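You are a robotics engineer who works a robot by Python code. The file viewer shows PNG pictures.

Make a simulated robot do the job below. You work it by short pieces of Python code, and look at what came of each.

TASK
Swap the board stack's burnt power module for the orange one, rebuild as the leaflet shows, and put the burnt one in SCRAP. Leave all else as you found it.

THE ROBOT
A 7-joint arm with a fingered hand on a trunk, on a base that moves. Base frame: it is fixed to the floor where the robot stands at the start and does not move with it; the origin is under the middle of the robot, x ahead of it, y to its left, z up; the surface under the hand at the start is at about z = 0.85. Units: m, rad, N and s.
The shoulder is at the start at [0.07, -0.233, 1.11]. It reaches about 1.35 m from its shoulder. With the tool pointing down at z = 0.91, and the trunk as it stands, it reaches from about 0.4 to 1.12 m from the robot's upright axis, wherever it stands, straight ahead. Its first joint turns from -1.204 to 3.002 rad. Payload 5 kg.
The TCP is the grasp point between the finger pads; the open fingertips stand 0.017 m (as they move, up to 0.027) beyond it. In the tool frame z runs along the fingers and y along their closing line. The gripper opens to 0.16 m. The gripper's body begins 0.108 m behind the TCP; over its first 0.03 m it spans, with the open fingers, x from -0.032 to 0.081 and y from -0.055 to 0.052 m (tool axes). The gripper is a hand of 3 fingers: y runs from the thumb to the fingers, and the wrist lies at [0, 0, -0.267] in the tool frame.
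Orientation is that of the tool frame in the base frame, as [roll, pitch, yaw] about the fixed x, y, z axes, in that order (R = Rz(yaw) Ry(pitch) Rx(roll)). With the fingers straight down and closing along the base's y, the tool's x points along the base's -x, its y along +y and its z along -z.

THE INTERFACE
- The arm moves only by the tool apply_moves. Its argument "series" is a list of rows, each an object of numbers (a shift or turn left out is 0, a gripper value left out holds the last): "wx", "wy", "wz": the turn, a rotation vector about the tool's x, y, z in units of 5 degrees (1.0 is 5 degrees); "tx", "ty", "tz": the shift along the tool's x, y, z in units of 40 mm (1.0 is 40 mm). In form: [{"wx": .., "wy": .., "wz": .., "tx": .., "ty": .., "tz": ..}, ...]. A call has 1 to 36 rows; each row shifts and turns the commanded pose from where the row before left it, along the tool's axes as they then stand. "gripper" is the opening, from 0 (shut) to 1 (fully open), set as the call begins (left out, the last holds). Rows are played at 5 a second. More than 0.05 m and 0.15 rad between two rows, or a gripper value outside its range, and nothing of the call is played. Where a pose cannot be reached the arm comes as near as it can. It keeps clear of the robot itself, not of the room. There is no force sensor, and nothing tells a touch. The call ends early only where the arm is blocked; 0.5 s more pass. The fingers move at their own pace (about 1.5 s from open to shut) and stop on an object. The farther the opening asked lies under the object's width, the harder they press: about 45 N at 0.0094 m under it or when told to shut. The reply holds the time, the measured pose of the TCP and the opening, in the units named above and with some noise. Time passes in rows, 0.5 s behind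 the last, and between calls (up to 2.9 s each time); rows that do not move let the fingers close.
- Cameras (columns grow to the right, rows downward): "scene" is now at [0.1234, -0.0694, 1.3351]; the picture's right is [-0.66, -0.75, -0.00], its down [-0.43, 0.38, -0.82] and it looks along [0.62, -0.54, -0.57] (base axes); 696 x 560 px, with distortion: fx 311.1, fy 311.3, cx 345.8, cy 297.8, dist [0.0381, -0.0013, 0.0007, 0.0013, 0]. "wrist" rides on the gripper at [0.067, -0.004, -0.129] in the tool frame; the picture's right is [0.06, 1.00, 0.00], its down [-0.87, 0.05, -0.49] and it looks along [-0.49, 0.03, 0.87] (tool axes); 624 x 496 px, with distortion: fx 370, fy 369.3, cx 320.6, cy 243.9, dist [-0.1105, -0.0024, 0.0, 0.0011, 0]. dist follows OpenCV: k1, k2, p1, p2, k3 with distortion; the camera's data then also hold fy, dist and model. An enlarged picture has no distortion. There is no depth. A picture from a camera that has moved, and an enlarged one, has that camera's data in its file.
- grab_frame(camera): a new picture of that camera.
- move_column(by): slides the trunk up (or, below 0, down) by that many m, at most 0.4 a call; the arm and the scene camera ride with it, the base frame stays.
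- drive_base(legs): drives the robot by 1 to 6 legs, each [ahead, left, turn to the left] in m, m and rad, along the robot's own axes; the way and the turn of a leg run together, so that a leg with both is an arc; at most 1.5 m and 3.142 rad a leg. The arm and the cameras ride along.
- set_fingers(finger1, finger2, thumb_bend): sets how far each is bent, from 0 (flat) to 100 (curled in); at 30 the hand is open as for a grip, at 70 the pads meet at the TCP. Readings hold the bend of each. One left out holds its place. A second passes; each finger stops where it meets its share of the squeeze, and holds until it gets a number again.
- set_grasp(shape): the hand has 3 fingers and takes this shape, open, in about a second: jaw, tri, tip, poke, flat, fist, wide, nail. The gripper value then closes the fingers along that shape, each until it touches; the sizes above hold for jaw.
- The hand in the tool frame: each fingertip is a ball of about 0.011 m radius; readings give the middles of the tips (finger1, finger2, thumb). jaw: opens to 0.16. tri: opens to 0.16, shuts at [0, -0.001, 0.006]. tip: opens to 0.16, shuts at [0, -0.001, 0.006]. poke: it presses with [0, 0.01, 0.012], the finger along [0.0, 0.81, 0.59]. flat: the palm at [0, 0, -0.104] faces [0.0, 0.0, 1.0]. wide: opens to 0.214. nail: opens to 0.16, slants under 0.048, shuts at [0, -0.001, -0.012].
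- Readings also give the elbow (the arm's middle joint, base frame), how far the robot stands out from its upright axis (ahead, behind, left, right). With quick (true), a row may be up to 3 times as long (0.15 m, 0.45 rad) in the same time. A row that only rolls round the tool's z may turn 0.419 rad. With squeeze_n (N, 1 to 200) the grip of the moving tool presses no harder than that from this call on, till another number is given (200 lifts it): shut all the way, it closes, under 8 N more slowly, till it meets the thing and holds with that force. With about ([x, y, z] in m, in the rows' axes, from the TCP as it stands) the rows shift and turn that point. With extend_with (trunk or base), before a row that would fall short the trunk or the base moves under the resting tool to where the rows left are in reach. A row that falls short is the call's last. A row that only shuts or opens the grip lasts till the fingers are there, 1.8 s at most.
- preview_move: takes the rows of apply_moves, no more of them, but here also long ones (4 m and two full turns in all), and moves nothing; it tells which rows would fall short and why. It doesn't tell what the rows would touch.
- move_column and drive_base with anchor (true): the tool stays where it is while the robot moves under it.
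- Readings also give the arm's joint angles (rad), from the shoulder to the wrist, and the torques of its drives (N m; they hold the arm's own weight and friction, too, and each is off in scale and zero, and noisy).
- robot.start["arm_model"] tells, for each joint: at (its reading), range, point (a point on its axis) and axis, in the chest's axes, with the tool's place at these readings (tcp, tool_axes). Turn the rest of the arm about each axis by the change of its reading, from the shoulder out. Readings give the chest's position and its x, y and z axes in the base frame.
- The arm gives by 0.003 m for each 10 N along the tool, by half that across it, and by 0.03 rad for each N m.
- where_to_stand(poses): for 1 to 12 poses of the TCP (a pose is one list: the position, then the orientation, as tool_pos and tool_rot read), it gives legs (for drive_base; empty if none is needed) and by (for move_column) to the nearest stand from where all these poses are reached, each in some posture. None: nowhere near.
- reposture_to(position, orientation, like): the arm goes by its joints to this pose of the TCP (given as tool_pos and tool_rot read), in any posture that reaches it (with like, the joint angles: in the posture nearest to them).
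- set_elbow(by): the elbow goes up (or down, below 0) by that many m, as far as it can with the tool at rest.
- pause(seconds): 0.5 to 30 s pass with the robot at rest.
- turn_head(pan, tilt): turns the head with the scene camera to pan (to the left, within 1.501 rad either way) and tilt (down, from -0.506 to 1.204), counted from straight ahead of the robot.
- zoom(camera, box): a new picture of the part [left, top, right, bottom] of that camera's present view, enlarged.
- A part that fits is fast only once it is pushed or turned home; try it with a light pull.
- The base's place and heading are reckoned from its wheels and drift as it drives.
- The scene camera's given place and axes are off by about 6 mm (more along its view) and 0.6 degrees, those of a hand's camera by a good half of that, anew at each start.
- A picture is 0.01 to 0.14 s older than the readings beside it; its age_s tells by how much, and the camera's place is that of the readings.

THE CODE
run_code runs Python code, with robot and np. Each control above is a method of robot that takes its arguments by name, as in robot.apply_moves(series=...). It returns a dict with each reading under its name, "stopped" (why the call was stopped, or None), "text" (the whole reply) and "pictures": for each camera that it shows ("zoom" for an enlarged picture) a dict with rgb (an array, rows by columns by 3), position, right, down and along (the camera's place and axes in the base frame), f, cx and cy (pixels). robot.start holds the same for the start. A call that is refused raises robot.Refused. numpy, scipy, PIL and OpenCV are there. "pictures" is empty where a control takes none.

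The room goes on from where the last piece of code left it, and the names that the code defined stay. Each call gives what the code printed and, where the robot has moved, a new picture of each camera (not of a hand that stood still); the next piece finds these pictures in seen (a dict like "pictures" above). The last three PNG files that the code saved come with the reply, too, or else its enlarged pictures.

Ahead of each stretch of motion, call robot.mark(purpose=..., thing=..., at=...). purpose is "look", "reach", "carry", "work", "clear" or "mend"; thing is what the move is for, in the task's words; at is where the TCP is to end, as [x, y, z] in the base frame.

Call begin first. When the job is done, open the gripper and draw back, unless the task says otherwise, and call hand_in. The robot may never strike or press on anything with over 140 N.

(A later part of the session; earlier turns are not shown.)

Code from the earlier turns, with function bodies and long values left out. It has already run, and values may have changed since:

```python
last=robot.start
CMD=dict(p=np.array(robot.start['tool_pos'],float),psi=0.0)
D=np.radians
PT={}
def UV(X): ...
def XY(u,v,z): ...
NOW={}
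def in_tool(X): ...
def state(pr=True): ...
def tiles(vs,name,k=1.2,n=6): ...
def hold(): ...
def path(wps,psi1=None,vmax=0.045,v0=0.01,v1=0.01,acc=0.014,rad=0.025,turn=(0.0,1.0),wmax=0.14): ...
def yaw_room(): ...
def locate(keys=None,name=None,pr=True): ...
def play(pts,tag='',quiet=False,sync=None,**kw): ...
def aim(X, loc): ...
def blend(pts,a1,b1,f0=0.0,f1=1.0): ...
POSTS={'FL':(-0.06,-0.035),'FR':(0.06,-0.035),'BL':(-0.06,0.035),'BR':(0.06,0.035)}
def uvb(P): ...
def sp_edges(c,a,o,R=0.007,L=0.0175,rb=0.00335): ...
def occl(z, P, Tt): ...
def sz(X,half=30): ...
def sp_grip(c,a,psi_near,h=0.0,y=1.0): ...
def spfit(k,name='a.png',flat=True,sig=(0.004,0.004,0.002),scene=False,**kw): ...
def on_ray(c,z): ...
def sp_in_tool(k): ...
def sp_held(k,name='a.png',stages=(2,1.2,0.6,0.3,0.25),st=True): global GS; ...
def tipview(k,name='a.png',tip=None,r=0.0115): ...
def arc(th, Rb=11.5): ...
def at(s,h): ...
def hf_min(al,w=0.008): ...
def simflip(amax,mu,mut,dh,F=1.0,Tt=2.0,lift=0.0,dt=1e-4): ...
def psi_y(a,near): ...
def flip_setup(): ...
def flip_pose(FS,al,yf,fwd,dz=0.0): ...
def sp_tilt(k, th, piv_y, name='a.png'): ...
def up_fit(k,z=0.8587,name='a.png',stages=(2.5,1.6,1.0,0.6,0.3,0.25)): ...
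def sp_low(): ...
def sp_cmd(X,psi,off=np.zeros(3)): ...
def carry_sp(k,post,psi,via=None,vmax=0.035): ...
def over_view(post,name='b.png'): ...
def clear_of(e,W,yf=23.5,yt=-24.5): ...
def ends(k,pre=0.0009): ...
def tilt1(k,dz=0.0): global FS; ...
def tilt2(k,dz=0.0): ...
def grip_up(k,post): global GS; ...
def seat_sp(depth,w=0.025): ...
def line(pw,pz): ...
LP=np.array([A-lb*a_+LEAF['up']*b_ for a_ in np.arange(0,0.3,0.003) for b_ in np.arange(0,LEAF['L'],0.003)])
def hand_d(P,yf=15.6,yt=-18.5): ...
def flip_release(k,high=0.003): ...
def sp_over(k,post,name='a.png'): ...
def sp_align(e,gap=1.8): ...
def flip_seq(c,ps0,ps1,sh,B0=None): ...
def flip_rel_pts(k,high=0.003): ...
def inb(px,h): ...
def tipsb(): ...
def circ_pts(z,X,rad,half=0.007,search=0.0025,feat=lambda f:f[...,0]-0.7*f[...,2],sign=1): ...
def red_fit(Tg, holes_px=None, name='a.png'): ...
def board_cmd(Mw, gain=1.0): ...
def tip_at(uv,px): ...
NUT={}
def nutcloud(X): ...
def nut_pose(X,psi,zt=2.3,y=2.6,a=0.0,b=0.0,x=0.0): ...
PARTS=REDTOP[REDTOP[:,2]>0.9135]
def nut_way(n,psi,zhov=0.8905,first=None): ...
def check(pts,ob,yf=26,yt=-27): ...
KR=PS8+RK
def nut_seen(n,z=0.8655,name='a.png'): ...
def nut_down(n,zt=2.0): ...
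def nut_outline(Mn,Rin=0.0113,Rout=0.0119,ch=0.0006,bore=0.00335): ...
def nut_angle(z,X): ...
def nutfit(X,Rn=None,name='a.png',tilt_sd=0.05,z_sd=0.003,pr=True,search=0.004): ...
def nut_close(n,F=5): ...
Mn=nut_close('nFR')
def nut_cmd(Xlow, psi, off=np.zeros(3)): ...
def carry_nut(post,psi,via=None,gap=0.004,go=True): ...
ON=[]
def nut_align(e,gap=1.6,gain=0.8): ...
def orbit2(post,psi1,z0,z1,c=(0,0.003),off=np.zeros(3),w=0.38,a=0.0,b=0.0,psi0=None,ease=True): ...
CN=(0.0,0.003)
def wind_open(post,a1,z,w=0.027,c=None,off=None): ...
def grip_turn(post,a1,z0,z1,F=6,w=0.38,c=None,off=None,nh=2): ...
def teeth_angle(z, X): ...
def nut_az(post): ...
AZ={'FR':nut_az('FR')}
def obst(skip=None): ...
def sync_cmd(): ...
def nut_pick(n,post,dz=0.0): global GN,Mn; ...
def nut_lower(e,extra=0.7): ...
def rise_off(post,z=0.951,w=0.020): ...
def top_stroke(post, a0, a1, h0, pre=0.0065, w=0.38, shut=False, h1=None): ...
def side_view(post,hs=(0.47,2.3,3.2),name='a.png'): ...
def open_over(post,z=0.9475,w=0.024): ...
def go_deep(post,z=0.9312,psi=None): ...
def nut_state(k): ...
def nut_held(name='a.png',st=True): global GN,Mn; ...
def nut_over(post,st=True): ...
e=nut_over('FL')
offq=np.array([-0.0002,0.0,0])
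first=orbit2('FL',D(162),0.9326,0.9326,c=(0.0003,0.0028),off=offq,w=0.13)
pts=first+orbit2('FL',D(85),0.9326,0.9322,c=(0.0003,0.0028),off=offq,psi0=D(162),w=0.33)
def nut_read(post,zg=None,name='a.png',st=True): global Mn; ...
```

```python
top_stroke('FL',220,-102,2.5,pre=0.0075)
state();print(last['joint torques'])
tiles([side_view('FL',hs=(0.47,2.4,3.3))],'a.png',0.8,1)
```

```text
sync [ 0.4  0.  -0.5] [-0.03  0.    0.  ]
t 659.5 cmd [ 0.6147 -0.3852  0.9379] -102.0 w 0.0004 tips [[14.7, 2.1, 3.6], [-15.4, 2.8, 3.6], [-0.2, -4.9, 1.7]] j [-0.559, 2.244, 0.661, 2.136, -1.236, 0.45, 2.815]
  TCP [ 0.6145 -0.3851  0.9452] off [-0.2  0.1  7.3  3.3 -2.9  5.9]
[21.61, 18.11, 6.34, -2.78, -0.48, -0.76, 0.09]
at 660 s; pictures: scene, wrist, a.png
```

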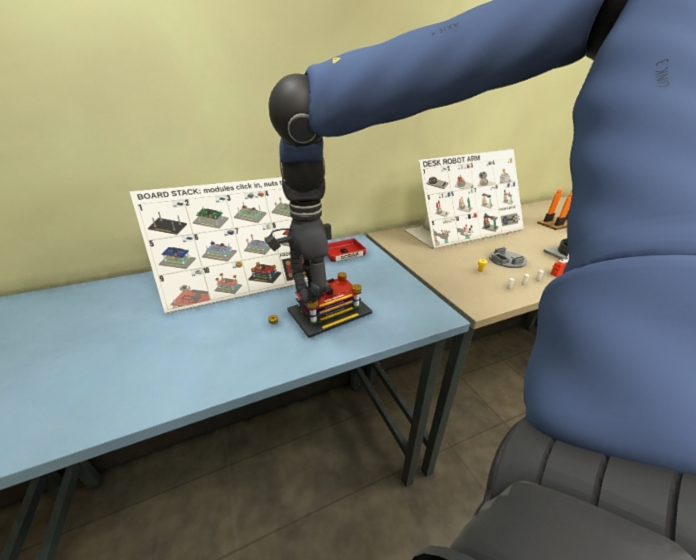

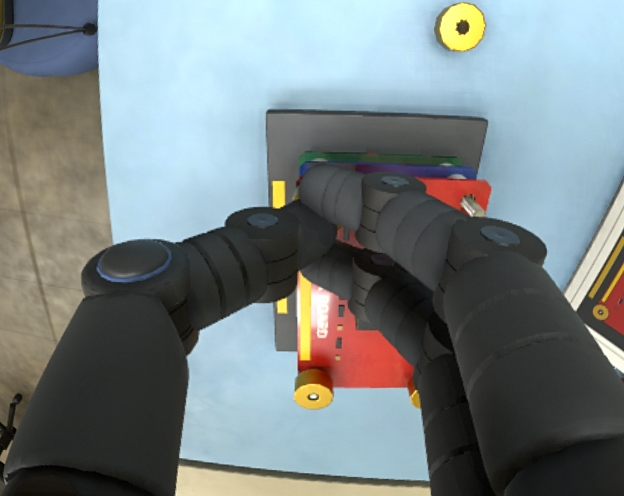

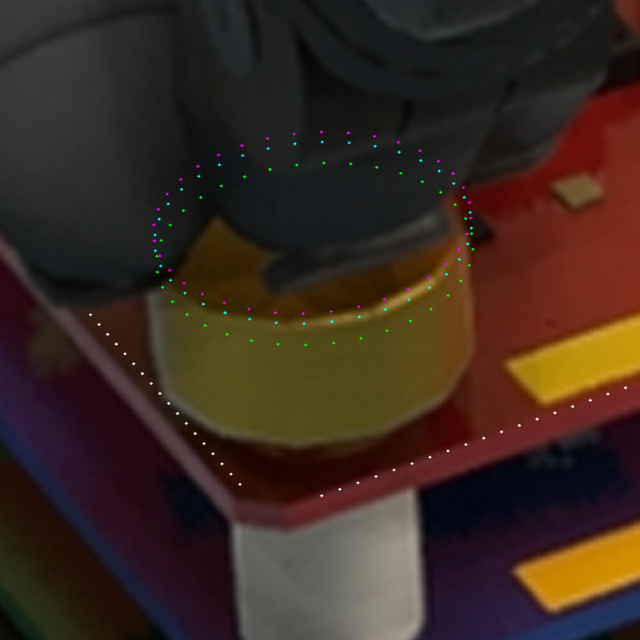

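```python
top_stroke('FL',220,-102,1.65,pre=0.0075)
top_stroke('FL',130,16,0.8,pre=0.0075)
open_over('FL')
nut_read('FL');a=nut_az('FL')
```

```text
sync [ 0.2 -0.2 -0.3] [-0.07  0.    0.  ]
t 667.3 cmd [ 0.6147 -0.3852  0.9371] -102.0 w 0.0004 tips [[14.7, 2.1, 3.6], [-15.4, 2.8, 3.6], [-0.2, -4.9, 1.7]] j [-0.548, 2.258, 0.639, 2.136, -1.218, 0.456, 2.82]
  sync [ 0.   0.  -0.4] [0.02 0.   0.  ]
t 672.3 cmd [ 0.6147 -0.3852  0.9368] 16.0 w 0.0004 tips [[14.7, 2.1, 3.6], [-15.4, 2.8, 3.6], [-0.2, -4.9, 1.7]] j [-0.501, 2.297, 0.56, 2.147, -1.145, 0.461, 0.777]
  sync [-0.9  0.  -0.2] [ 0.02 -0.   -0.  ]
t 674.1 cmd [ 0.6154 -0.3876  0.9475] 16.0 w 0.0227 tips [[14.0, 21.7, 5.7], [-14.9, 21.8, 6.0], [0.3, -24.1, 5.7]] j [-0.492, 2.297, 0.557, 2.14, -1.152, 0.476, 0.77]
  nut top over post tip mm 0.55 sideways 0.01 bore r 3.36 tip seen True at [-60.01 -34.96 926.99]
  nut top [-60.09 -34.87 927.3 ] lean [-0.2  0.2] angle -0.5 n 91 sd z 0.12 tilt [0.2 0.1] in tool [ 0.09  3.89 20.69] [-0.008  0.002 -1.   ]
  TCP z 948.0 off [ 0.4 -1.3  0.5] torques [29.87 21.81 13.03 -6.32 -0.06  0.02  0.03]
  azimuth mod 90: 89.5 (marks agree to 1.2)
at 674 s; pictures: scene, wrist, a.png
```

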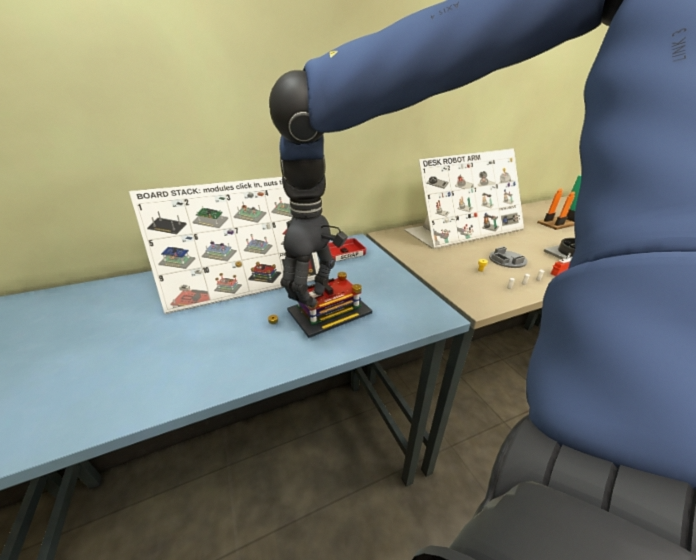

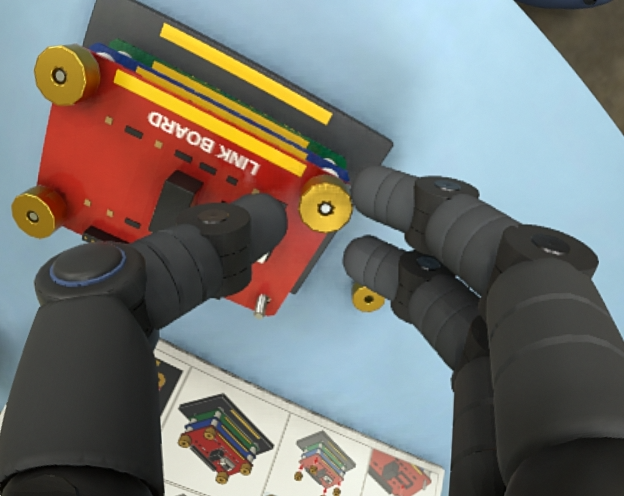

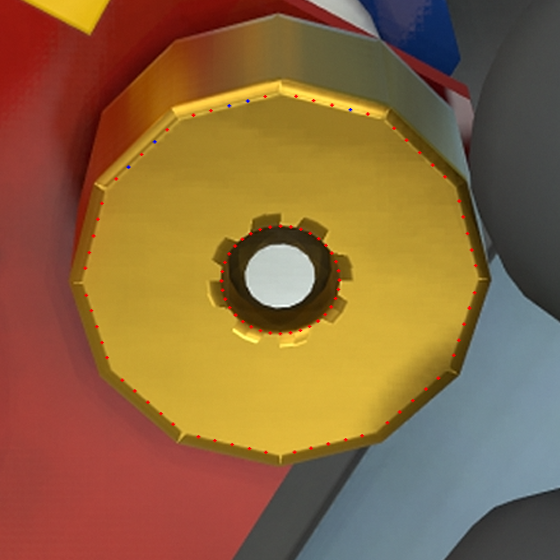

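```python
offq=np.array([0.0002,-0.0005,0])
def go_deep(post,z=0.9312,psi=None):
    psi=CMD['psi'] if psi is None else D(psi);z0=CMD['p'][2];ps0=CMD['psi']
    pts=[orbit2(post,ps0+(psi-ps0)*min(1,2*f),z0+(z-z0)*f,z0+(z-z0)*f,c=CN,off=offq,psi0=ps0+(psi-ps0)*min(1,2*f))[0] for f in (0.25,0.65,0.92,1)]
    play(pts,post+' deep',sync=False,quiet=True);state(False);locate(KR,pr=False);print('  TCP z %.1f'%(NOW['p'][2]*1000),'post in tool',in_tool(PT['p'+post]).round(1))
sync_cmd();go_deep('FL',0.9308,14)
grip_turn('FL',-30,0.9304,0.9300,F=7,nh=3,w=0.14)
nut_read('FL');a=nut_az('FL')
```

```text
sync [ 0.2 -0.2  0.7] [0. 0. 0.]
  TCP z 931.0 post in tool [-1.7  4.3  4. ]
t 678.0 cmd [ 0.6128 -0.3873  0.93  ] -30.0 w 0.0047 tips [[15.8, 6.5, 5.1], [-15.1, 13.4, 6.9], [-0.4, -13.7, 3.8]] j [-0.536, 2.264, 0.592, 2.149, -1.176, 0.445, 1.574]
  nut top over post tip mm 0.61 sideways 0.00 bore r 3.38 tip seen True at [-60.02 -35.01 926.99]
  nut top [-60.04 -35.07 927.73] lean [0.1 0. ] angle -0.5 n 45 sd z 0.16 tilt [0.2 0.2] in tool [-1.33  5.05  3.31] [ 0.004  0.003 -1.   ]
  TCP z 931.0 off [-2.  -1.6  1. ] torques [28.14 21.39 13.11 -5.11  0.93 -1.19  0.1 ]
  azimuth mod 90: 89.5 (marks agree to 1.3)
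at 678 s; pictures: scene, wrist, a.png
```

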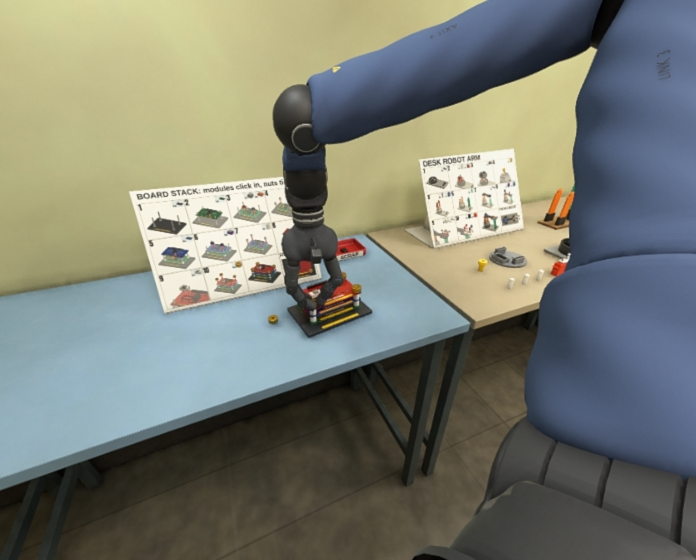

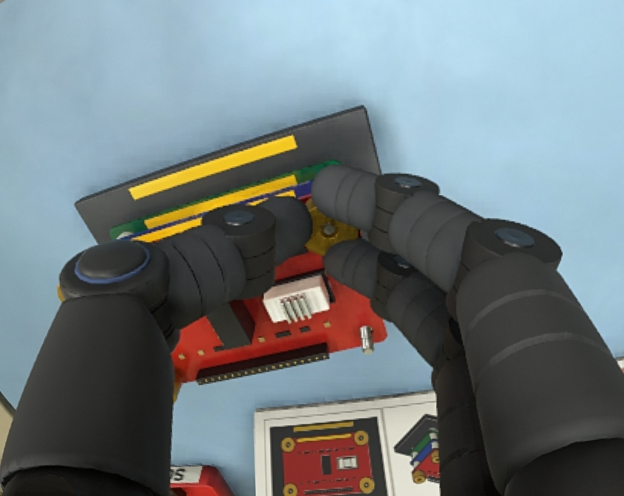

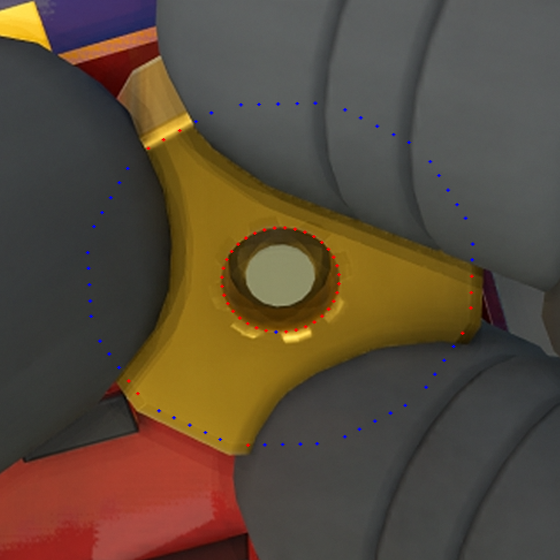

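```python
AZ['FL']=89.5;ON.append('nFL');NUT['nFL']=XY(*POSTS['FL'],0.9276)
sync_cmd()
for ps in range(-52,-24,2):
    X=XY(*POSTS['BL'],0.9305);print(ps,[float(clear_of(nut_pose(X,D(ps),zt=3.2),PARTS,*o)[0]) for o in ((15,-19),(19,-22))],end='; ')
g,w=nut_way('nBL',-74)
pts=blend(path(w,D(-74),vmax=0.03,v0=0.004,v1=0.005,acc=0.009,rad=[0.010,0.03],turn=(0.1,0.7),wmax=0.138),g[2],0,0.05,0.6)
check(pts,np.vstack([obst(),LP]),24,-25.5)
print([UV(e[0]).round(0).tolist()+[round(np.degrees(e[1]))] for e in pts])
```

```text
sync [ 0.2 -0.5 -0.4] [-0.  0.  0.]
-52 [0.7, -0.6]; -50 [0.9, -0.6]; -48 [1.7, 0.5]; -46 [2.3, 0.6]; -44 [3.1, 1.6]; -42 [3.8, 2.3]; -40 [4.0, 3.1]; -38 [3.4, 4.0]; -36 [2.8, 3.8]; -34 [2.2, 3.2]; -32 [1.6, 2.5]; -30 [1.0, 1.9]; -28 [0.5, 1.2]; -26 [-0.1, 0.6]; 11 rows; clearance [3.8, 12.9, 12.6, 10.5, 11.4, 24.5, 34.7, 40.5, 32.3, 19.4, 13.4] every row is in reach
[[-57.0, -36.0, 937.0, -30], [-58.0, -36.0, 952.0, -32], [-69.0, -25.0, 957.0, -39], [-82.0, -12.0, 956.0, -46], [-95.0, -0.0, 955.0, -54], [-108.0, 12.0, 955.0, -61], [-121.0, 24.0, 952.0, -68], [-130.0, 33.0, 938.0, -74], [-132.0, 35.0, 915.0, -74], [-132.0, 35.0, 899.0, -74], [-132.0, 35.0, 890.0, -74]]
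at 678 s; pictures: scene, wrist
```

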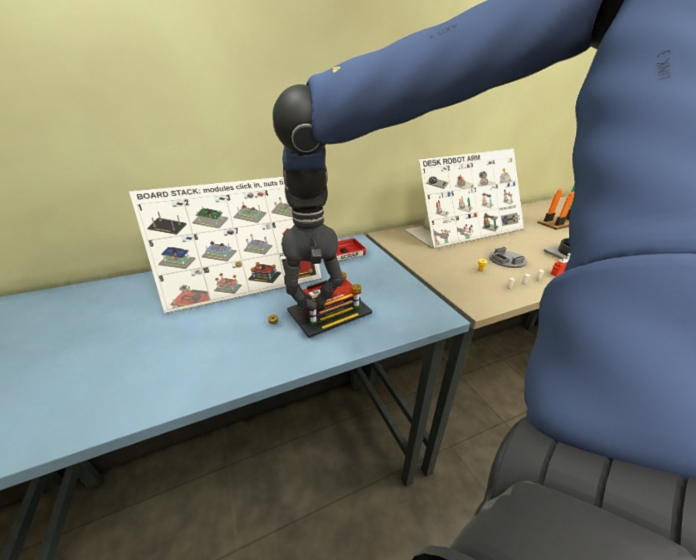

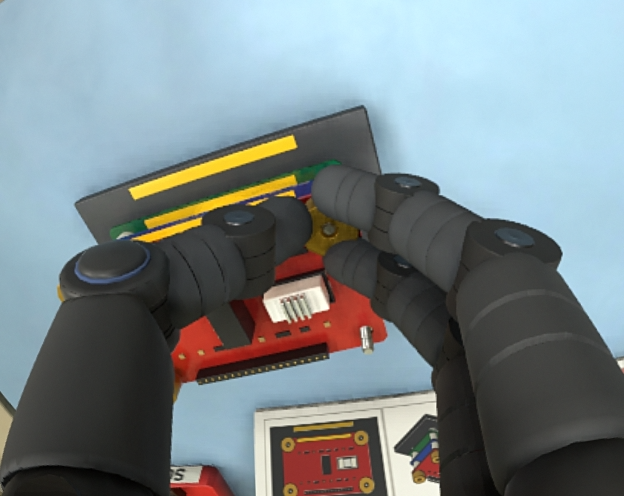

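```python
robot.mark(purpose='reach',thing='nut',at=[float(x) for x in g[0]])
play(hold()+pts,'to nut BL',sync=False,gripper=0.030/0.16,squeeze_n=30)
sync_cmd();nut_seen('nBL')
```

```text
t 681.6 cmd [ 0.6944 -0.3249  0.8905] -74.0 w 0.0307 tips [[15.2, 26.9, 7.1], [-14.9, 26.0, 6.1], [-0.6, -27.5, 5.3]] j [-0.756, 2.4, 0.714, 2.004, -1.114, 0.408, 2.396]
  sync [-0.2  0.2  0. ] [-0.01  0.    0.01]
  TCP [ 0.6949 -0.3264  0.8915] off [ 0.6 -1.7  1.  -0.6  5.4  2.7]
  nut [-135.5    36.62  865.5 ] r 3.38 in tool [ 3.83  3.25 26.  ]
at 682 s; pictures: scene, wrist, a.png
```

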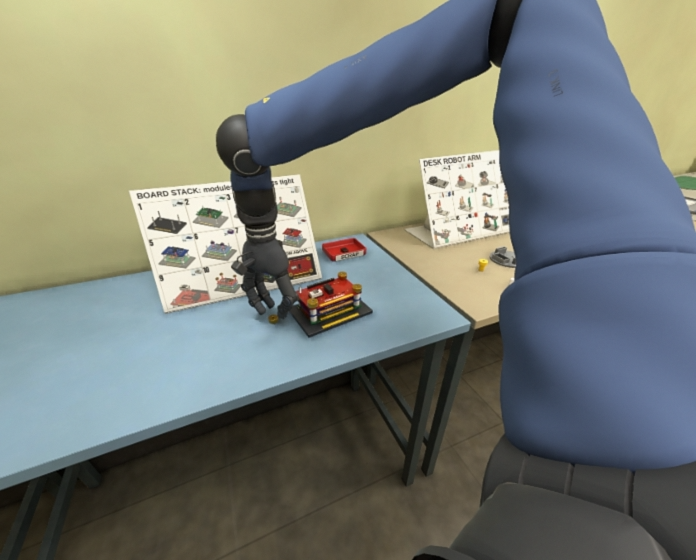

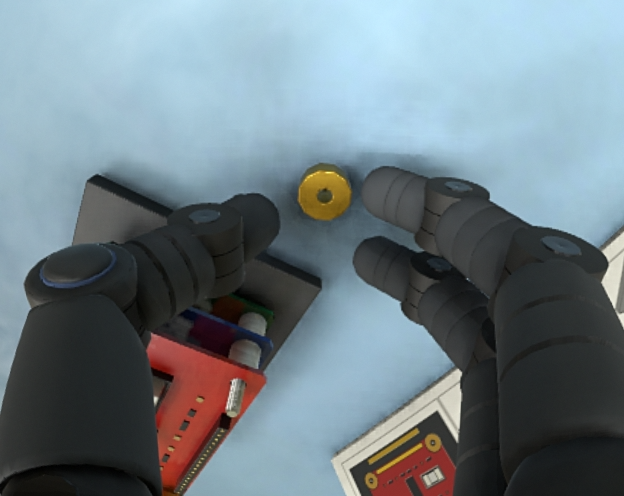

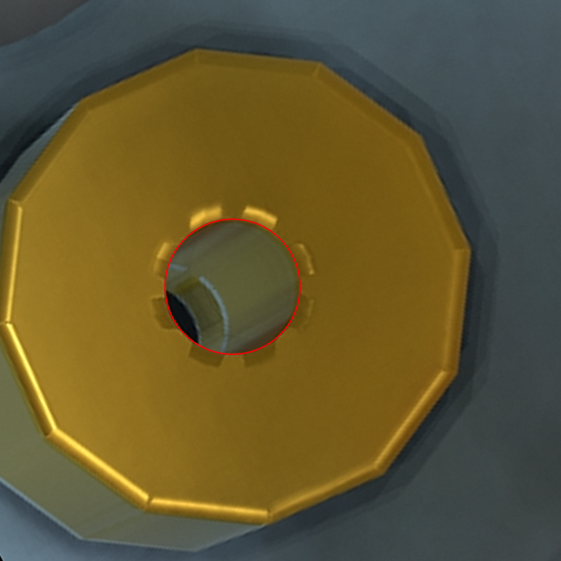

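```python
q=aim(NUT['nBL'],(0.5,2.7,2.0));p0=CMD['p'].copy();d=q-p0
play([(p0+np.array([d[0]*fx,d[1]*fx,d[2]*fz]),CMD['psi']) for fx,fz in ((0.8,0.1),(1,0.4),(1,0.76),(1,0.95),(1,1))],'around nut',sync=False,gripper=0.027/0.16,squeeze_n=30)
nut_seen('nBL')
```

```text
t 682.7 cmd [ 0.6939 -0.3213  0.8665] -74.0 w 0.0264 tips [[14.4, 23.6, 6.8], [-15.2, 24.5, 7.3], [-0.2, -25.8, 5.6]] j [-0.787, 2.407, 0.709, 2.011, -1.089, 0.379, 2.412]
  TCP [ 0.6942 -0.3205  0.8687] off [ 0.2  0.8  2.1 -1.8  5.4  2.5]
  nut [-136.57   36.1   865.5 ] r 3.36 in tool [-0.84  2.36  3.18]
at 683 s; pictures: scene, wrist, a.png
```

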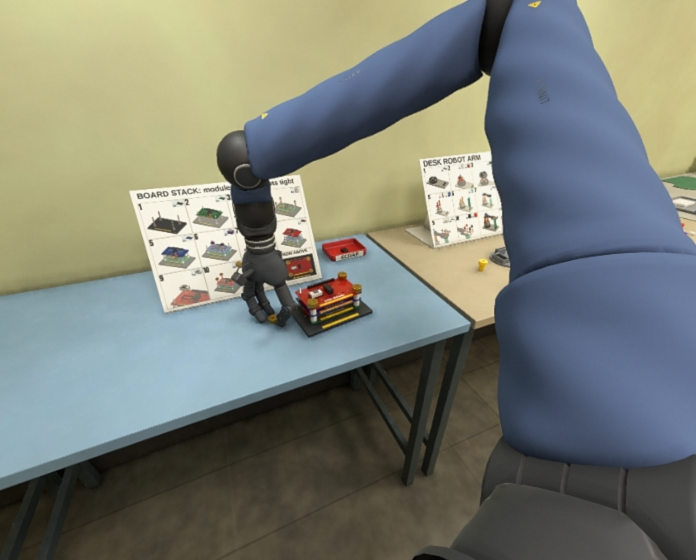

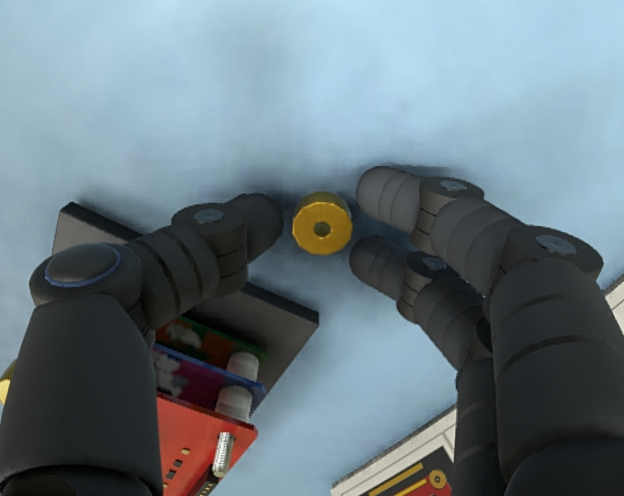

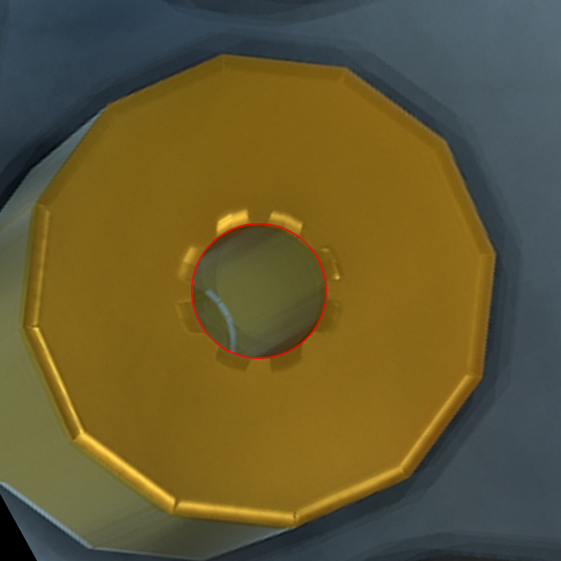

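```python
GZ=dict(z=3.6,a=np.array([0.0,0.008,-1.0]))
nut_pick('nBL','BL',dz=0.0005)
```

```text
t 684.0 cmd [ 0.6939 -0.3213  0.866 ] -74.0 w 0.0141 tips [[14.4, 16.5, 6.2], [-14.9, 16.0, 6.4], [0.0, -20.3, 4.6]] j [-0.787, 2.407, 0.707, 2.009, -1.091, 0.382, 2.41]
  TCP [ 0.694  -0.3217  0.8696] off [ 0.  -0.4  3.6 -3.   9.1  2. ]
  nut top [-136.14   35.79  867.84] lean [-0.3  2.7] angle 3.4 n 75 sd z 0.24 tilt [0.2 0.3] in tool [0.01 2.42 1.76] [-0.015  0.043 -0.999]
t 684.9 cmd [ 0.6939 -0.3213  0.881 ] -74.0 w 0.0127 tips [[14.5, 16.8, 6.6], [-15.1, 17.6, 6.7], [0.0, -20.3, 4.6]] j [-0.77, 2.407, 0.71, 2.011, -1.098, 0.394, 2.41]
  TCP [ 0.6945 -0.3213  0.8796] off [ 0.5  0.1 -1.4 -1.6  5.1  1. ]
  nut top [-136.32   36.99  876.08] lean [-0.7  0.8] angle 3.5 n 74 sd z 0.19 tilt [0.2 0.3] in tool [-0.62  2.98  3.56] [ 0.006  0.021 -1.   ]
  taken as [-0.64  2.98  3.6 ]
at 685 s; pictures: scene, wrist, b.png, a.png
```

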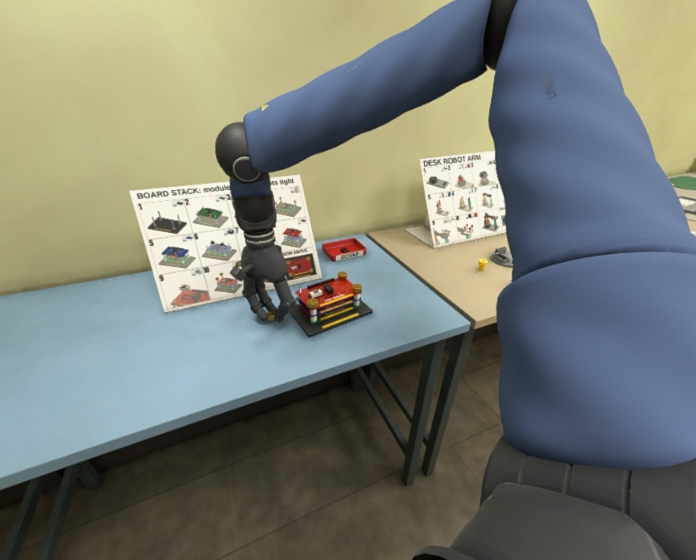

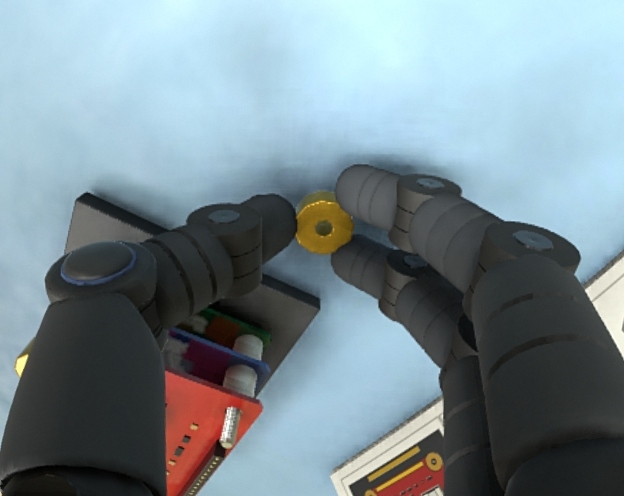

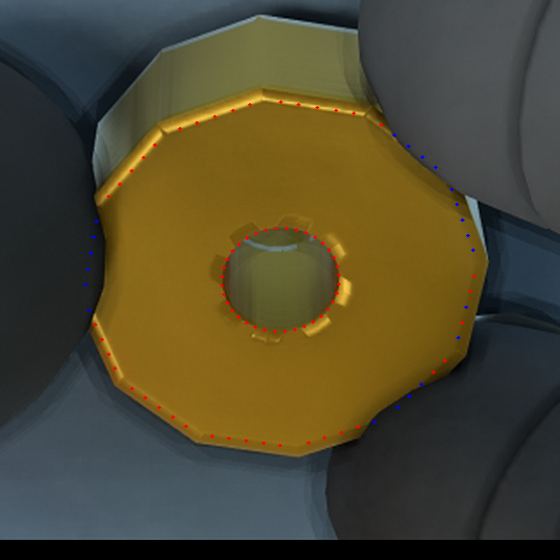

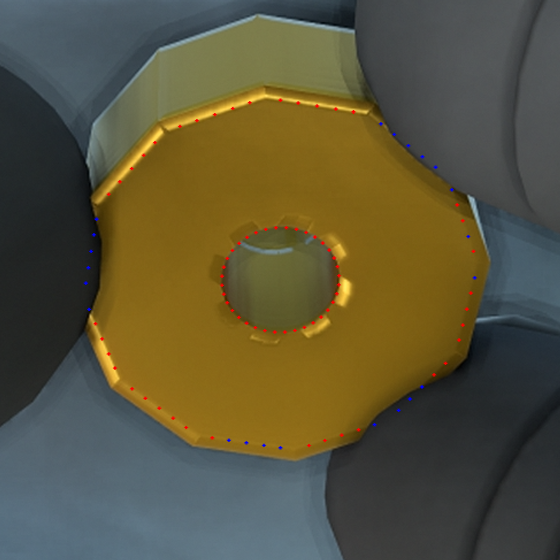

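```python
GZ=dict(z=3.7,a=np.array([0.008,0.022,-1.0]));nut_held()
pts=carry_nut('BL',-35,gap=0.0035)
e=nut_over('BL');over_view('BL')
```

```text
TCP [ 0.6945 -0.3213  0.8796] off [ 0.5  0.1 -1.4 -1.6  5.1  1. ]
  nut top [-136.32   37.    876.07] lean [-0.7  0.8] angle 3.8 n 75 sd z 0.19 tilt [0.2 0.3] in tool [-0.62  2.98  3.56] [ 0.006  0.021 -1.   ]
  taken as [-0.69  2.99  3.7 ]
8 rows; clearance [29.6, 31.1, 37.8, 34.9, 19.1, 17.0, 14.8, 10.8] every row is in reach
t 686.9 cmd [ 0.6813 -0.3983  0.9491] -35.0 w 0.013 tips [[15.2, 15.8, 5.9], [-15.4, 17.0, 6.6], [0.0, -20.3, 4.6]] j [-0.586, 2.332, 0.597, 1.979, -1.157, 0.504, 1.574]
  feats pFR pFL s1 s3 s4 r1 r2 r4 q1 q2 (1 dropped) max 0.14 shift [-0.9766 -0.4369 -0.3247  0.4307 -0.53   10.456 ] {'r': [-0.6, -0.2, 1.9], 'b': [-0.1, 0.8, -0.3], 'g': [0.1, -0.2, 2.7]}
  TCP [ 0.6793 -0.3968  0.95  ] off [-2.   1.5  0.9 -2.2  1.9  6.3]
  nut top [-61.32  32.24 947.42] lean [1.2 0.3] angle 12.8 n 65 sd z 0.23 tilt [0.3 0.3] in tool [-0.15  2.92  2.63] [-0.006  0.002 -1.   ]
  taken as [-0.7   2.97  3.7 ]
  lower end from post tip [-1.11 -2.27  4.34]
at 687 s; pictures: scene, wrist, c.png, a.png, b.png
```

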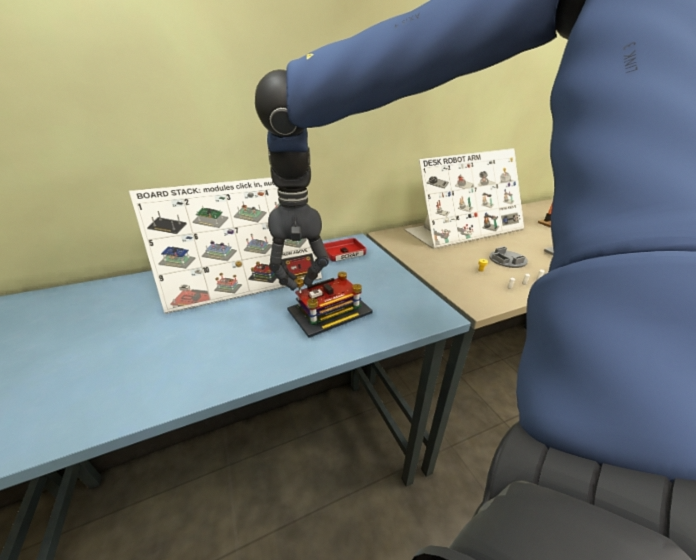

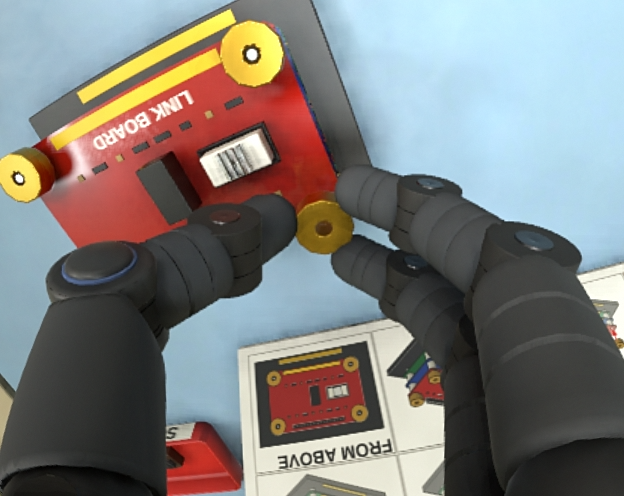

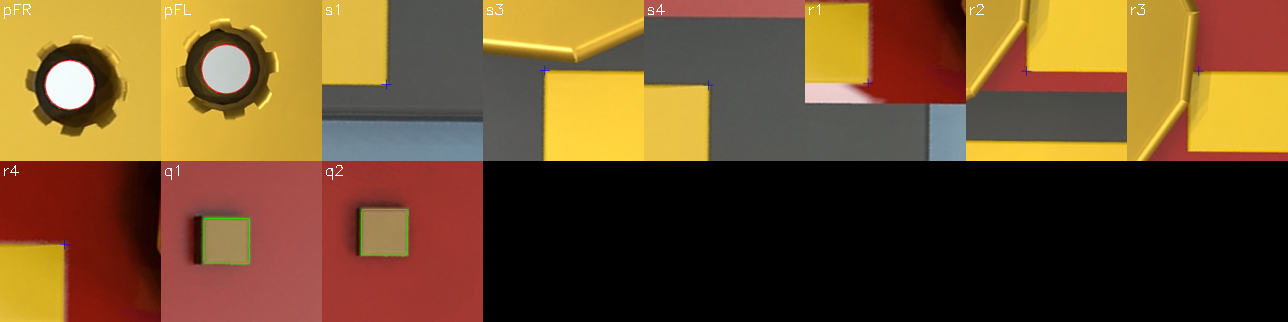

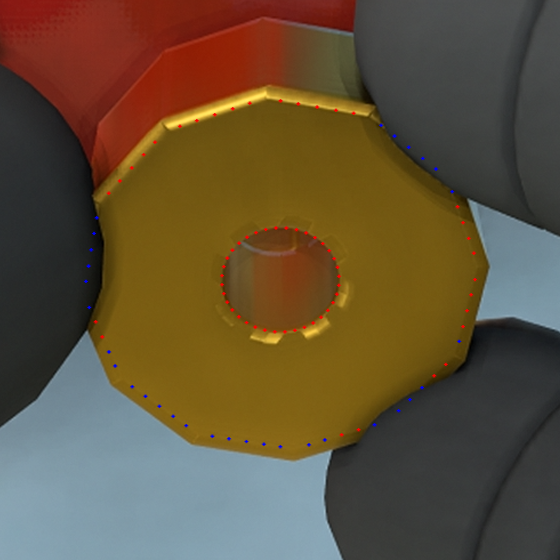

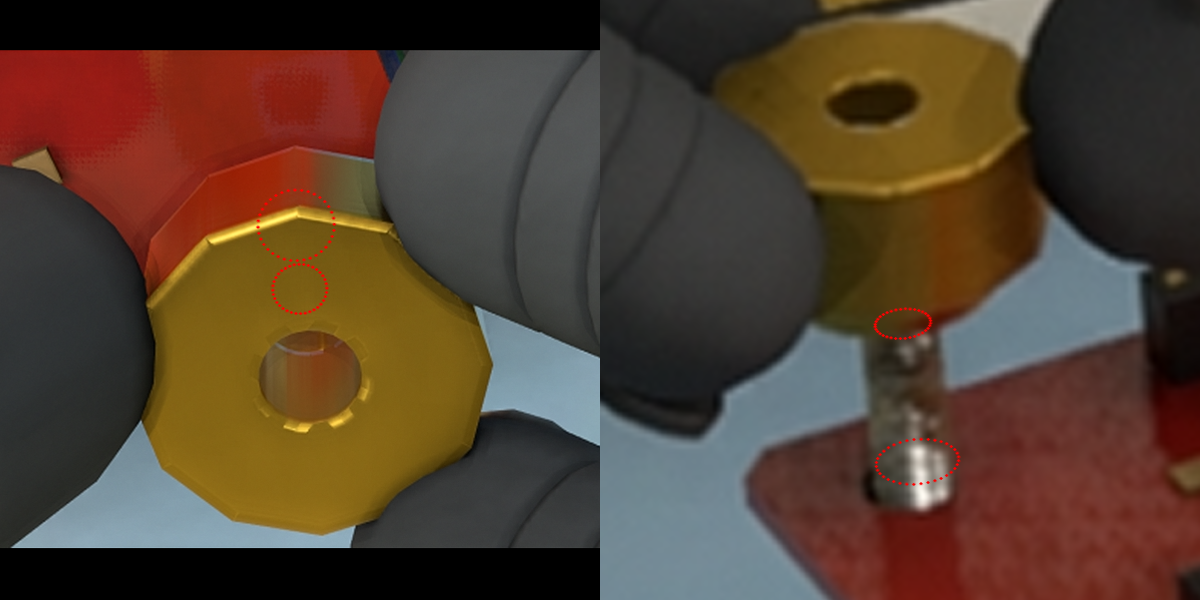

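```python
nut_align(e,gap=2.2,gain=0.65)
e=nut_over('BL');over_view('BL')
```

```text
t 687.7 cmd [ 0.6826 -0.3992  0.947 ] -35.0 w 0.013 tips [[15.2, 15.8, 5.9], [-15.4, 17.0, 6.6], [0.0, -20.3, 4.6]] j [-0.59, 2.332, 0.595, 1.976, -1.154, 0.501, 1.573]
  feats pFR pFL s1 s4 r1 r2 r4 q1 q2 q7 (0 dropped) max 0.14 shift [-1.1243  0.8474  0.5472  0.3538 -0.4273  9.3206] {'r': [-0.6, -0.2, 2.7], 'b': [-0.1, 0.8, -0.3], 'g': [0.1, -0.2, 2.7]}
  TCP [ 0.6812 -0.3983  0.9471] off [-1.4  0.9  0.1 -1.9  1.9  5.5]
  nut top [-60.11  34.48 944.36] lean [ 1.3 -0.2] angle 13.1 n 63 sd z 0.22 tilt [0.3 0.3] in tool [-0.25  2.93  2.8 ] [ 0.001 -0.003 -1.   ]
  taken as [-0.71  2.97  3.7 ]
  lower end from post tip [ 0.07 -0.11  1.46]
at 688 s; pictures: scene, wrist, c.png, a.png, b.png
```

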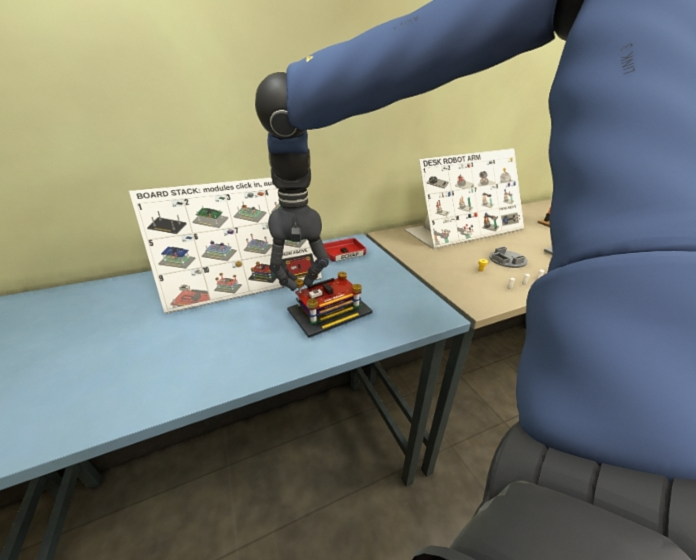

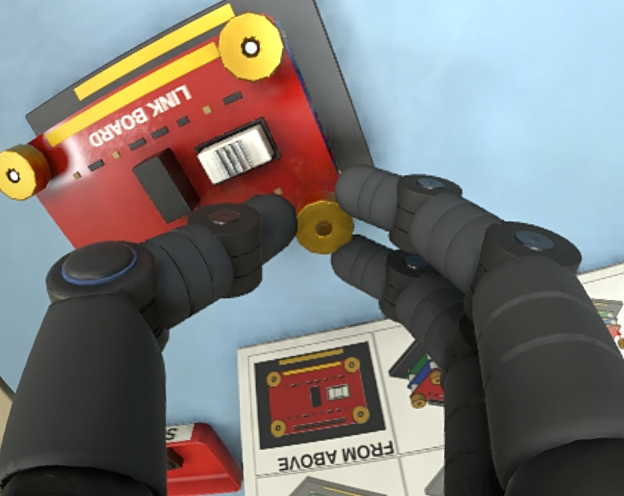

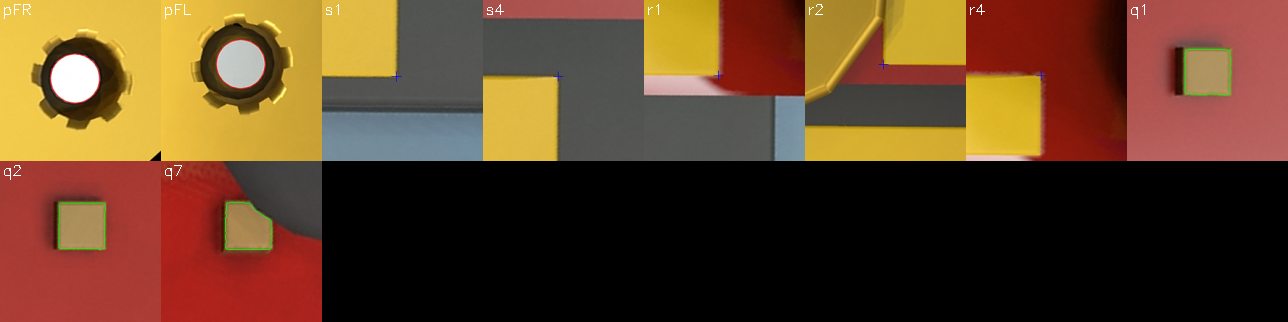

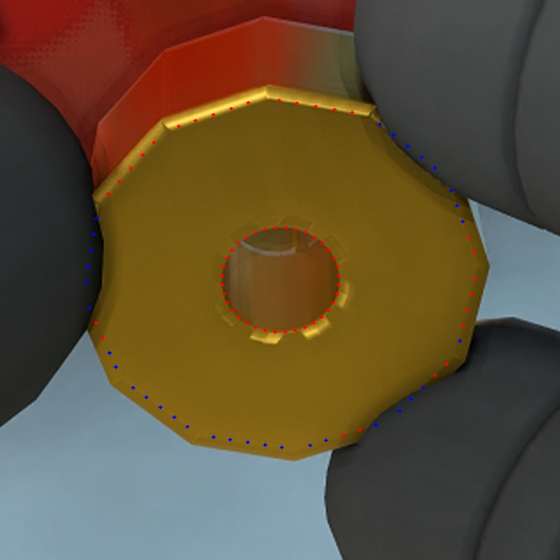

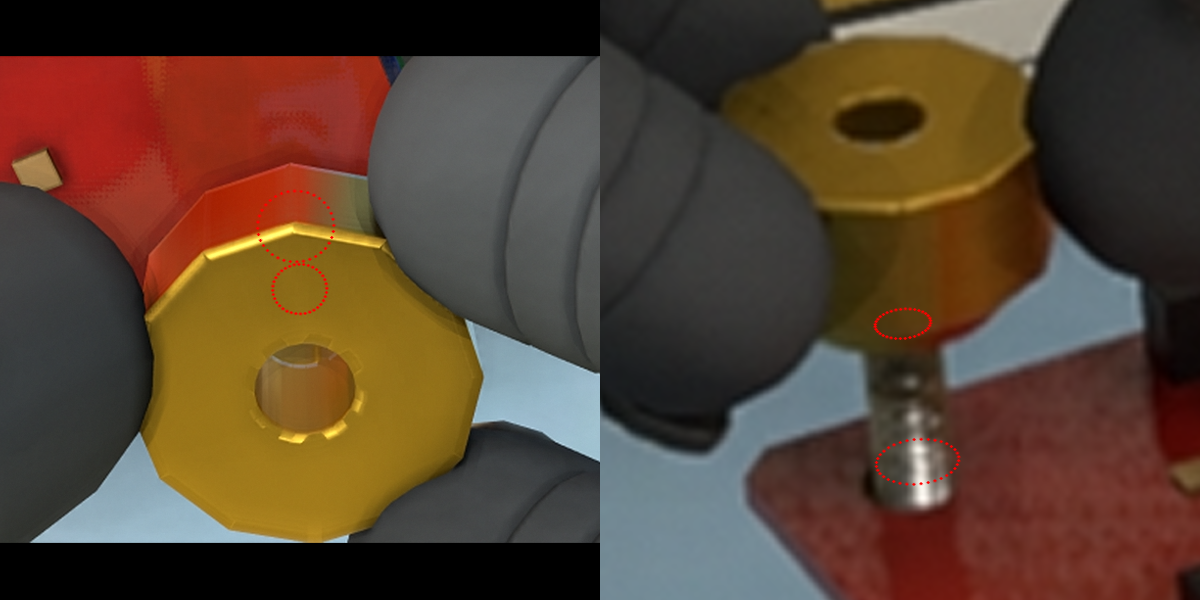

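```python
nut_lower(e,extra=0.9)
e=nut_over('BL');over_view('BL');a=nut_az('BL')
```

```text
t 689.1 cmd [ 0.6828 -0.3992  0.933 ] -35.0 w 0.0129 tips [[15.2, 15.8, 5.9], [-15.4, 17.0, 6.6], [0.5, -19.3, 4.9]] j [-0.607, 2.328, 0.59, 1.981, -1.14, 0.482, 1.576]
  feats pFL s1 s4 r1 r2 r4 q1 q2 (0 dropped) max 0.16 shift [-0.9032  0.3245  0.0207  0.4367 -0.4854 10.7309] {'r': [-0.7, -0.1, 2.2], 'b': [-0.1, 0.8, -0.3], 'g': [0.1, -0.2, 2.7]}
  TCP [ 0.6816 -0.399   0.9336] off [-1.2  0.2  0.5 -2.1  2.2  5.9]
  nut top [-60.16  34.64 931.46] lean [0.5 1.1] angle 10.1 n 59 sd z 0.25 tilt [0.4 0.3] in tool [0.32 3.45 2.18] [-0.012  0.019 -1.   ]
  taken as [-0.46  3.53  3.7 ]
  lower end from post tip [  0.11   0.34 -12.07]
  azimuth mod 90: 10.1 (marks agree to 1.3)
at 689 s; pictures: scene, wrist, c.png, a.png, b.png
```

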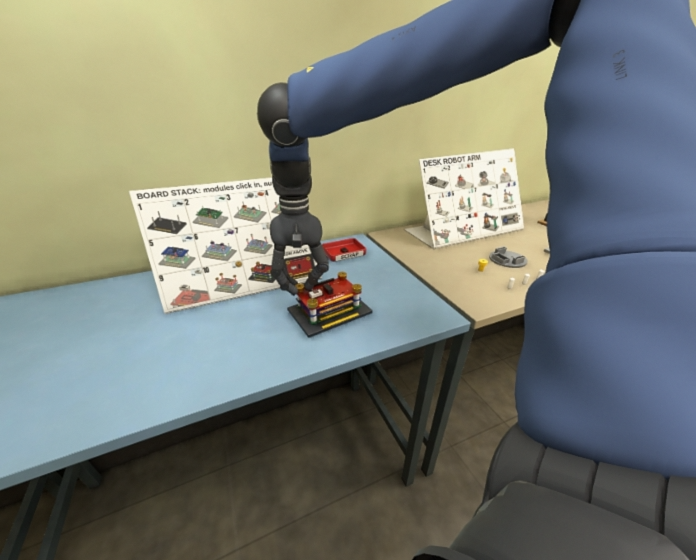

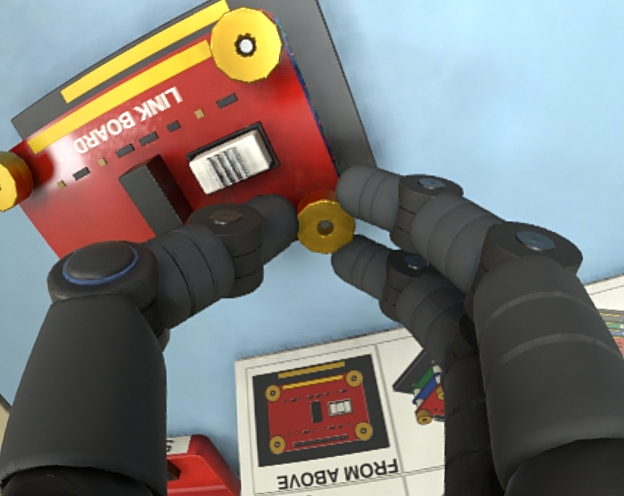

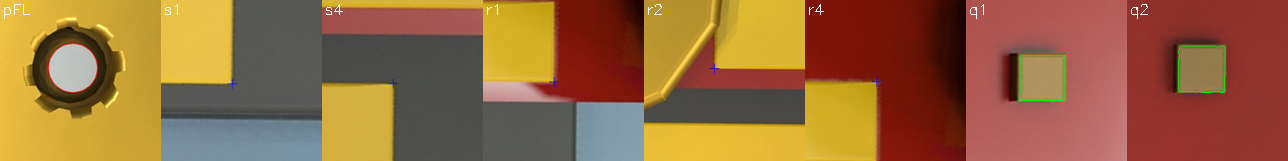

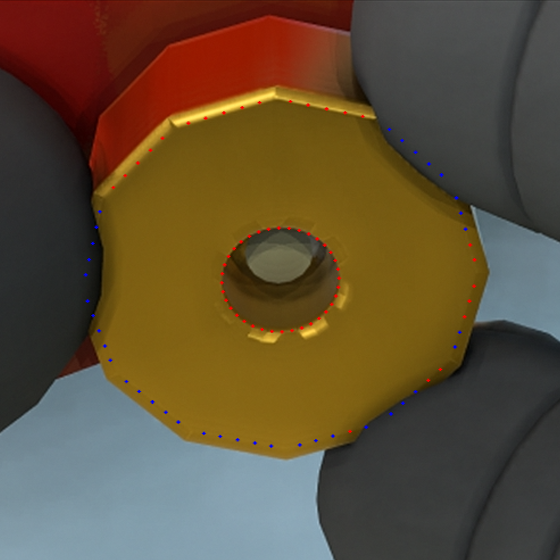

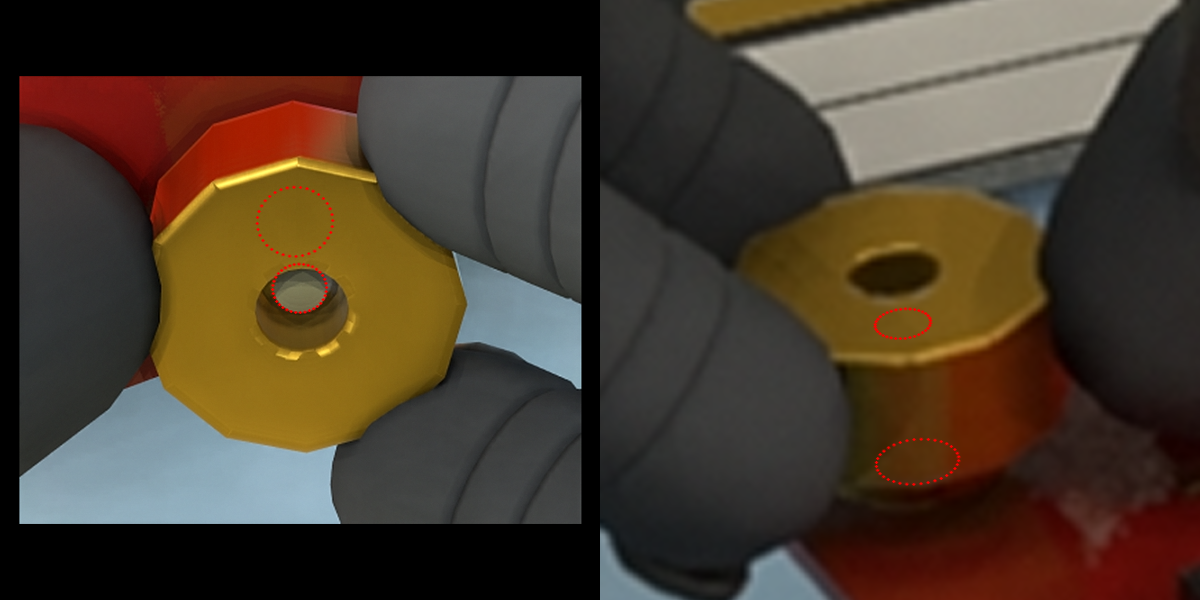

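```python
robot.mark(purpose='work',thing='nut',at=[float(x) for x in XY(*POSTS['BL'],0.9325)])
sync_cmd();offq=np.array([-0.0009,0.0002,0])
pts=orbit2('BL',D(-45),0.9329,0.9327,c=(-0.0003,0.0033),off=offq,w=0.1,ease=False);print(((pts[0][0]-CMD['p'])*1000).round(1),len(pts))
play(pts,'BL turn 1',sync=False,squeeze_n=5)
nut_read('BL',name='b.png');a=nut_az('BL')
rise_off('BL',w=0.019)
top_stroke('BL',220,-102,3.5,pre=0.007,shut=True)
state();print(last['joint torques'],yaw_room())
tiles([side_view('BL',hs=(0.47,2.6,3.5)),side_view('FL',hs=(0.47,2.6,3.5))],'a.png',0.8,2)
```

```text
sync [ 0.3  0.2 -0. ] [ 0.    0.01 -0.  ]
[-0.9  0.3 -0.2] 2
t 689.8 cmd [ 0.682  -0.3984  0.9327] -45.0 w 0.0118 tips [[15.2, 15.8, 5.9], [-14.4, 16.7, 7.1], [0.5, -19.3, 4.9]] j [-0.613, 2.332, 0.6, 1.984, -1.155, 0.471, 1.754]
  nut top over post tip mm 3.57 sideways 0.01 bore r 3.47 tip seen True at [-60.02  35.03 926.99]
  nut top [-60.03  34.98 930.65] lean [0.1 0.1] angle 0.7 n 60 sd z 0.15 tilt [0.2 0.2] in tool [-0.26  3.8   2.95] [-0.003  0.005 -1.   ]
  TCP z 933.6 off [-1.2 -0.2  0.9] torques [33.25 19.   13.58 -5.13 -0.43  0.31  0.26]
  azimuth mod 90: 0.7 (marks agree to 1.6)
  sync [-0.3 -0.1 -0.2] [ 0.01 -0.   -0.  ]
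t 698.8 cmd [ 0.6845 -0.3963  0.9394] -102.0 w 0.0 tips [[14.8, 3.9, 4.4], [-14.6, 5.5, 3.9], [0.4, -2.4, 2.2]] j [-0.686, 2.281, 0.747, 1.958, -1.288, 0.457, 2.707]
  TCP [ 0.6834 -0.3968  0.9458] off [-1.1 -0.5  6.4  1.3  2.4  3.5]
[28.35, 17.47, 10.36, -3.98, 0.95, -1.09, 0.18] (np.float64(-112.02676141478942), np.float64(228.02368999535415))
at 699 s; pictures: scene, wrist, b.png, a.png
```

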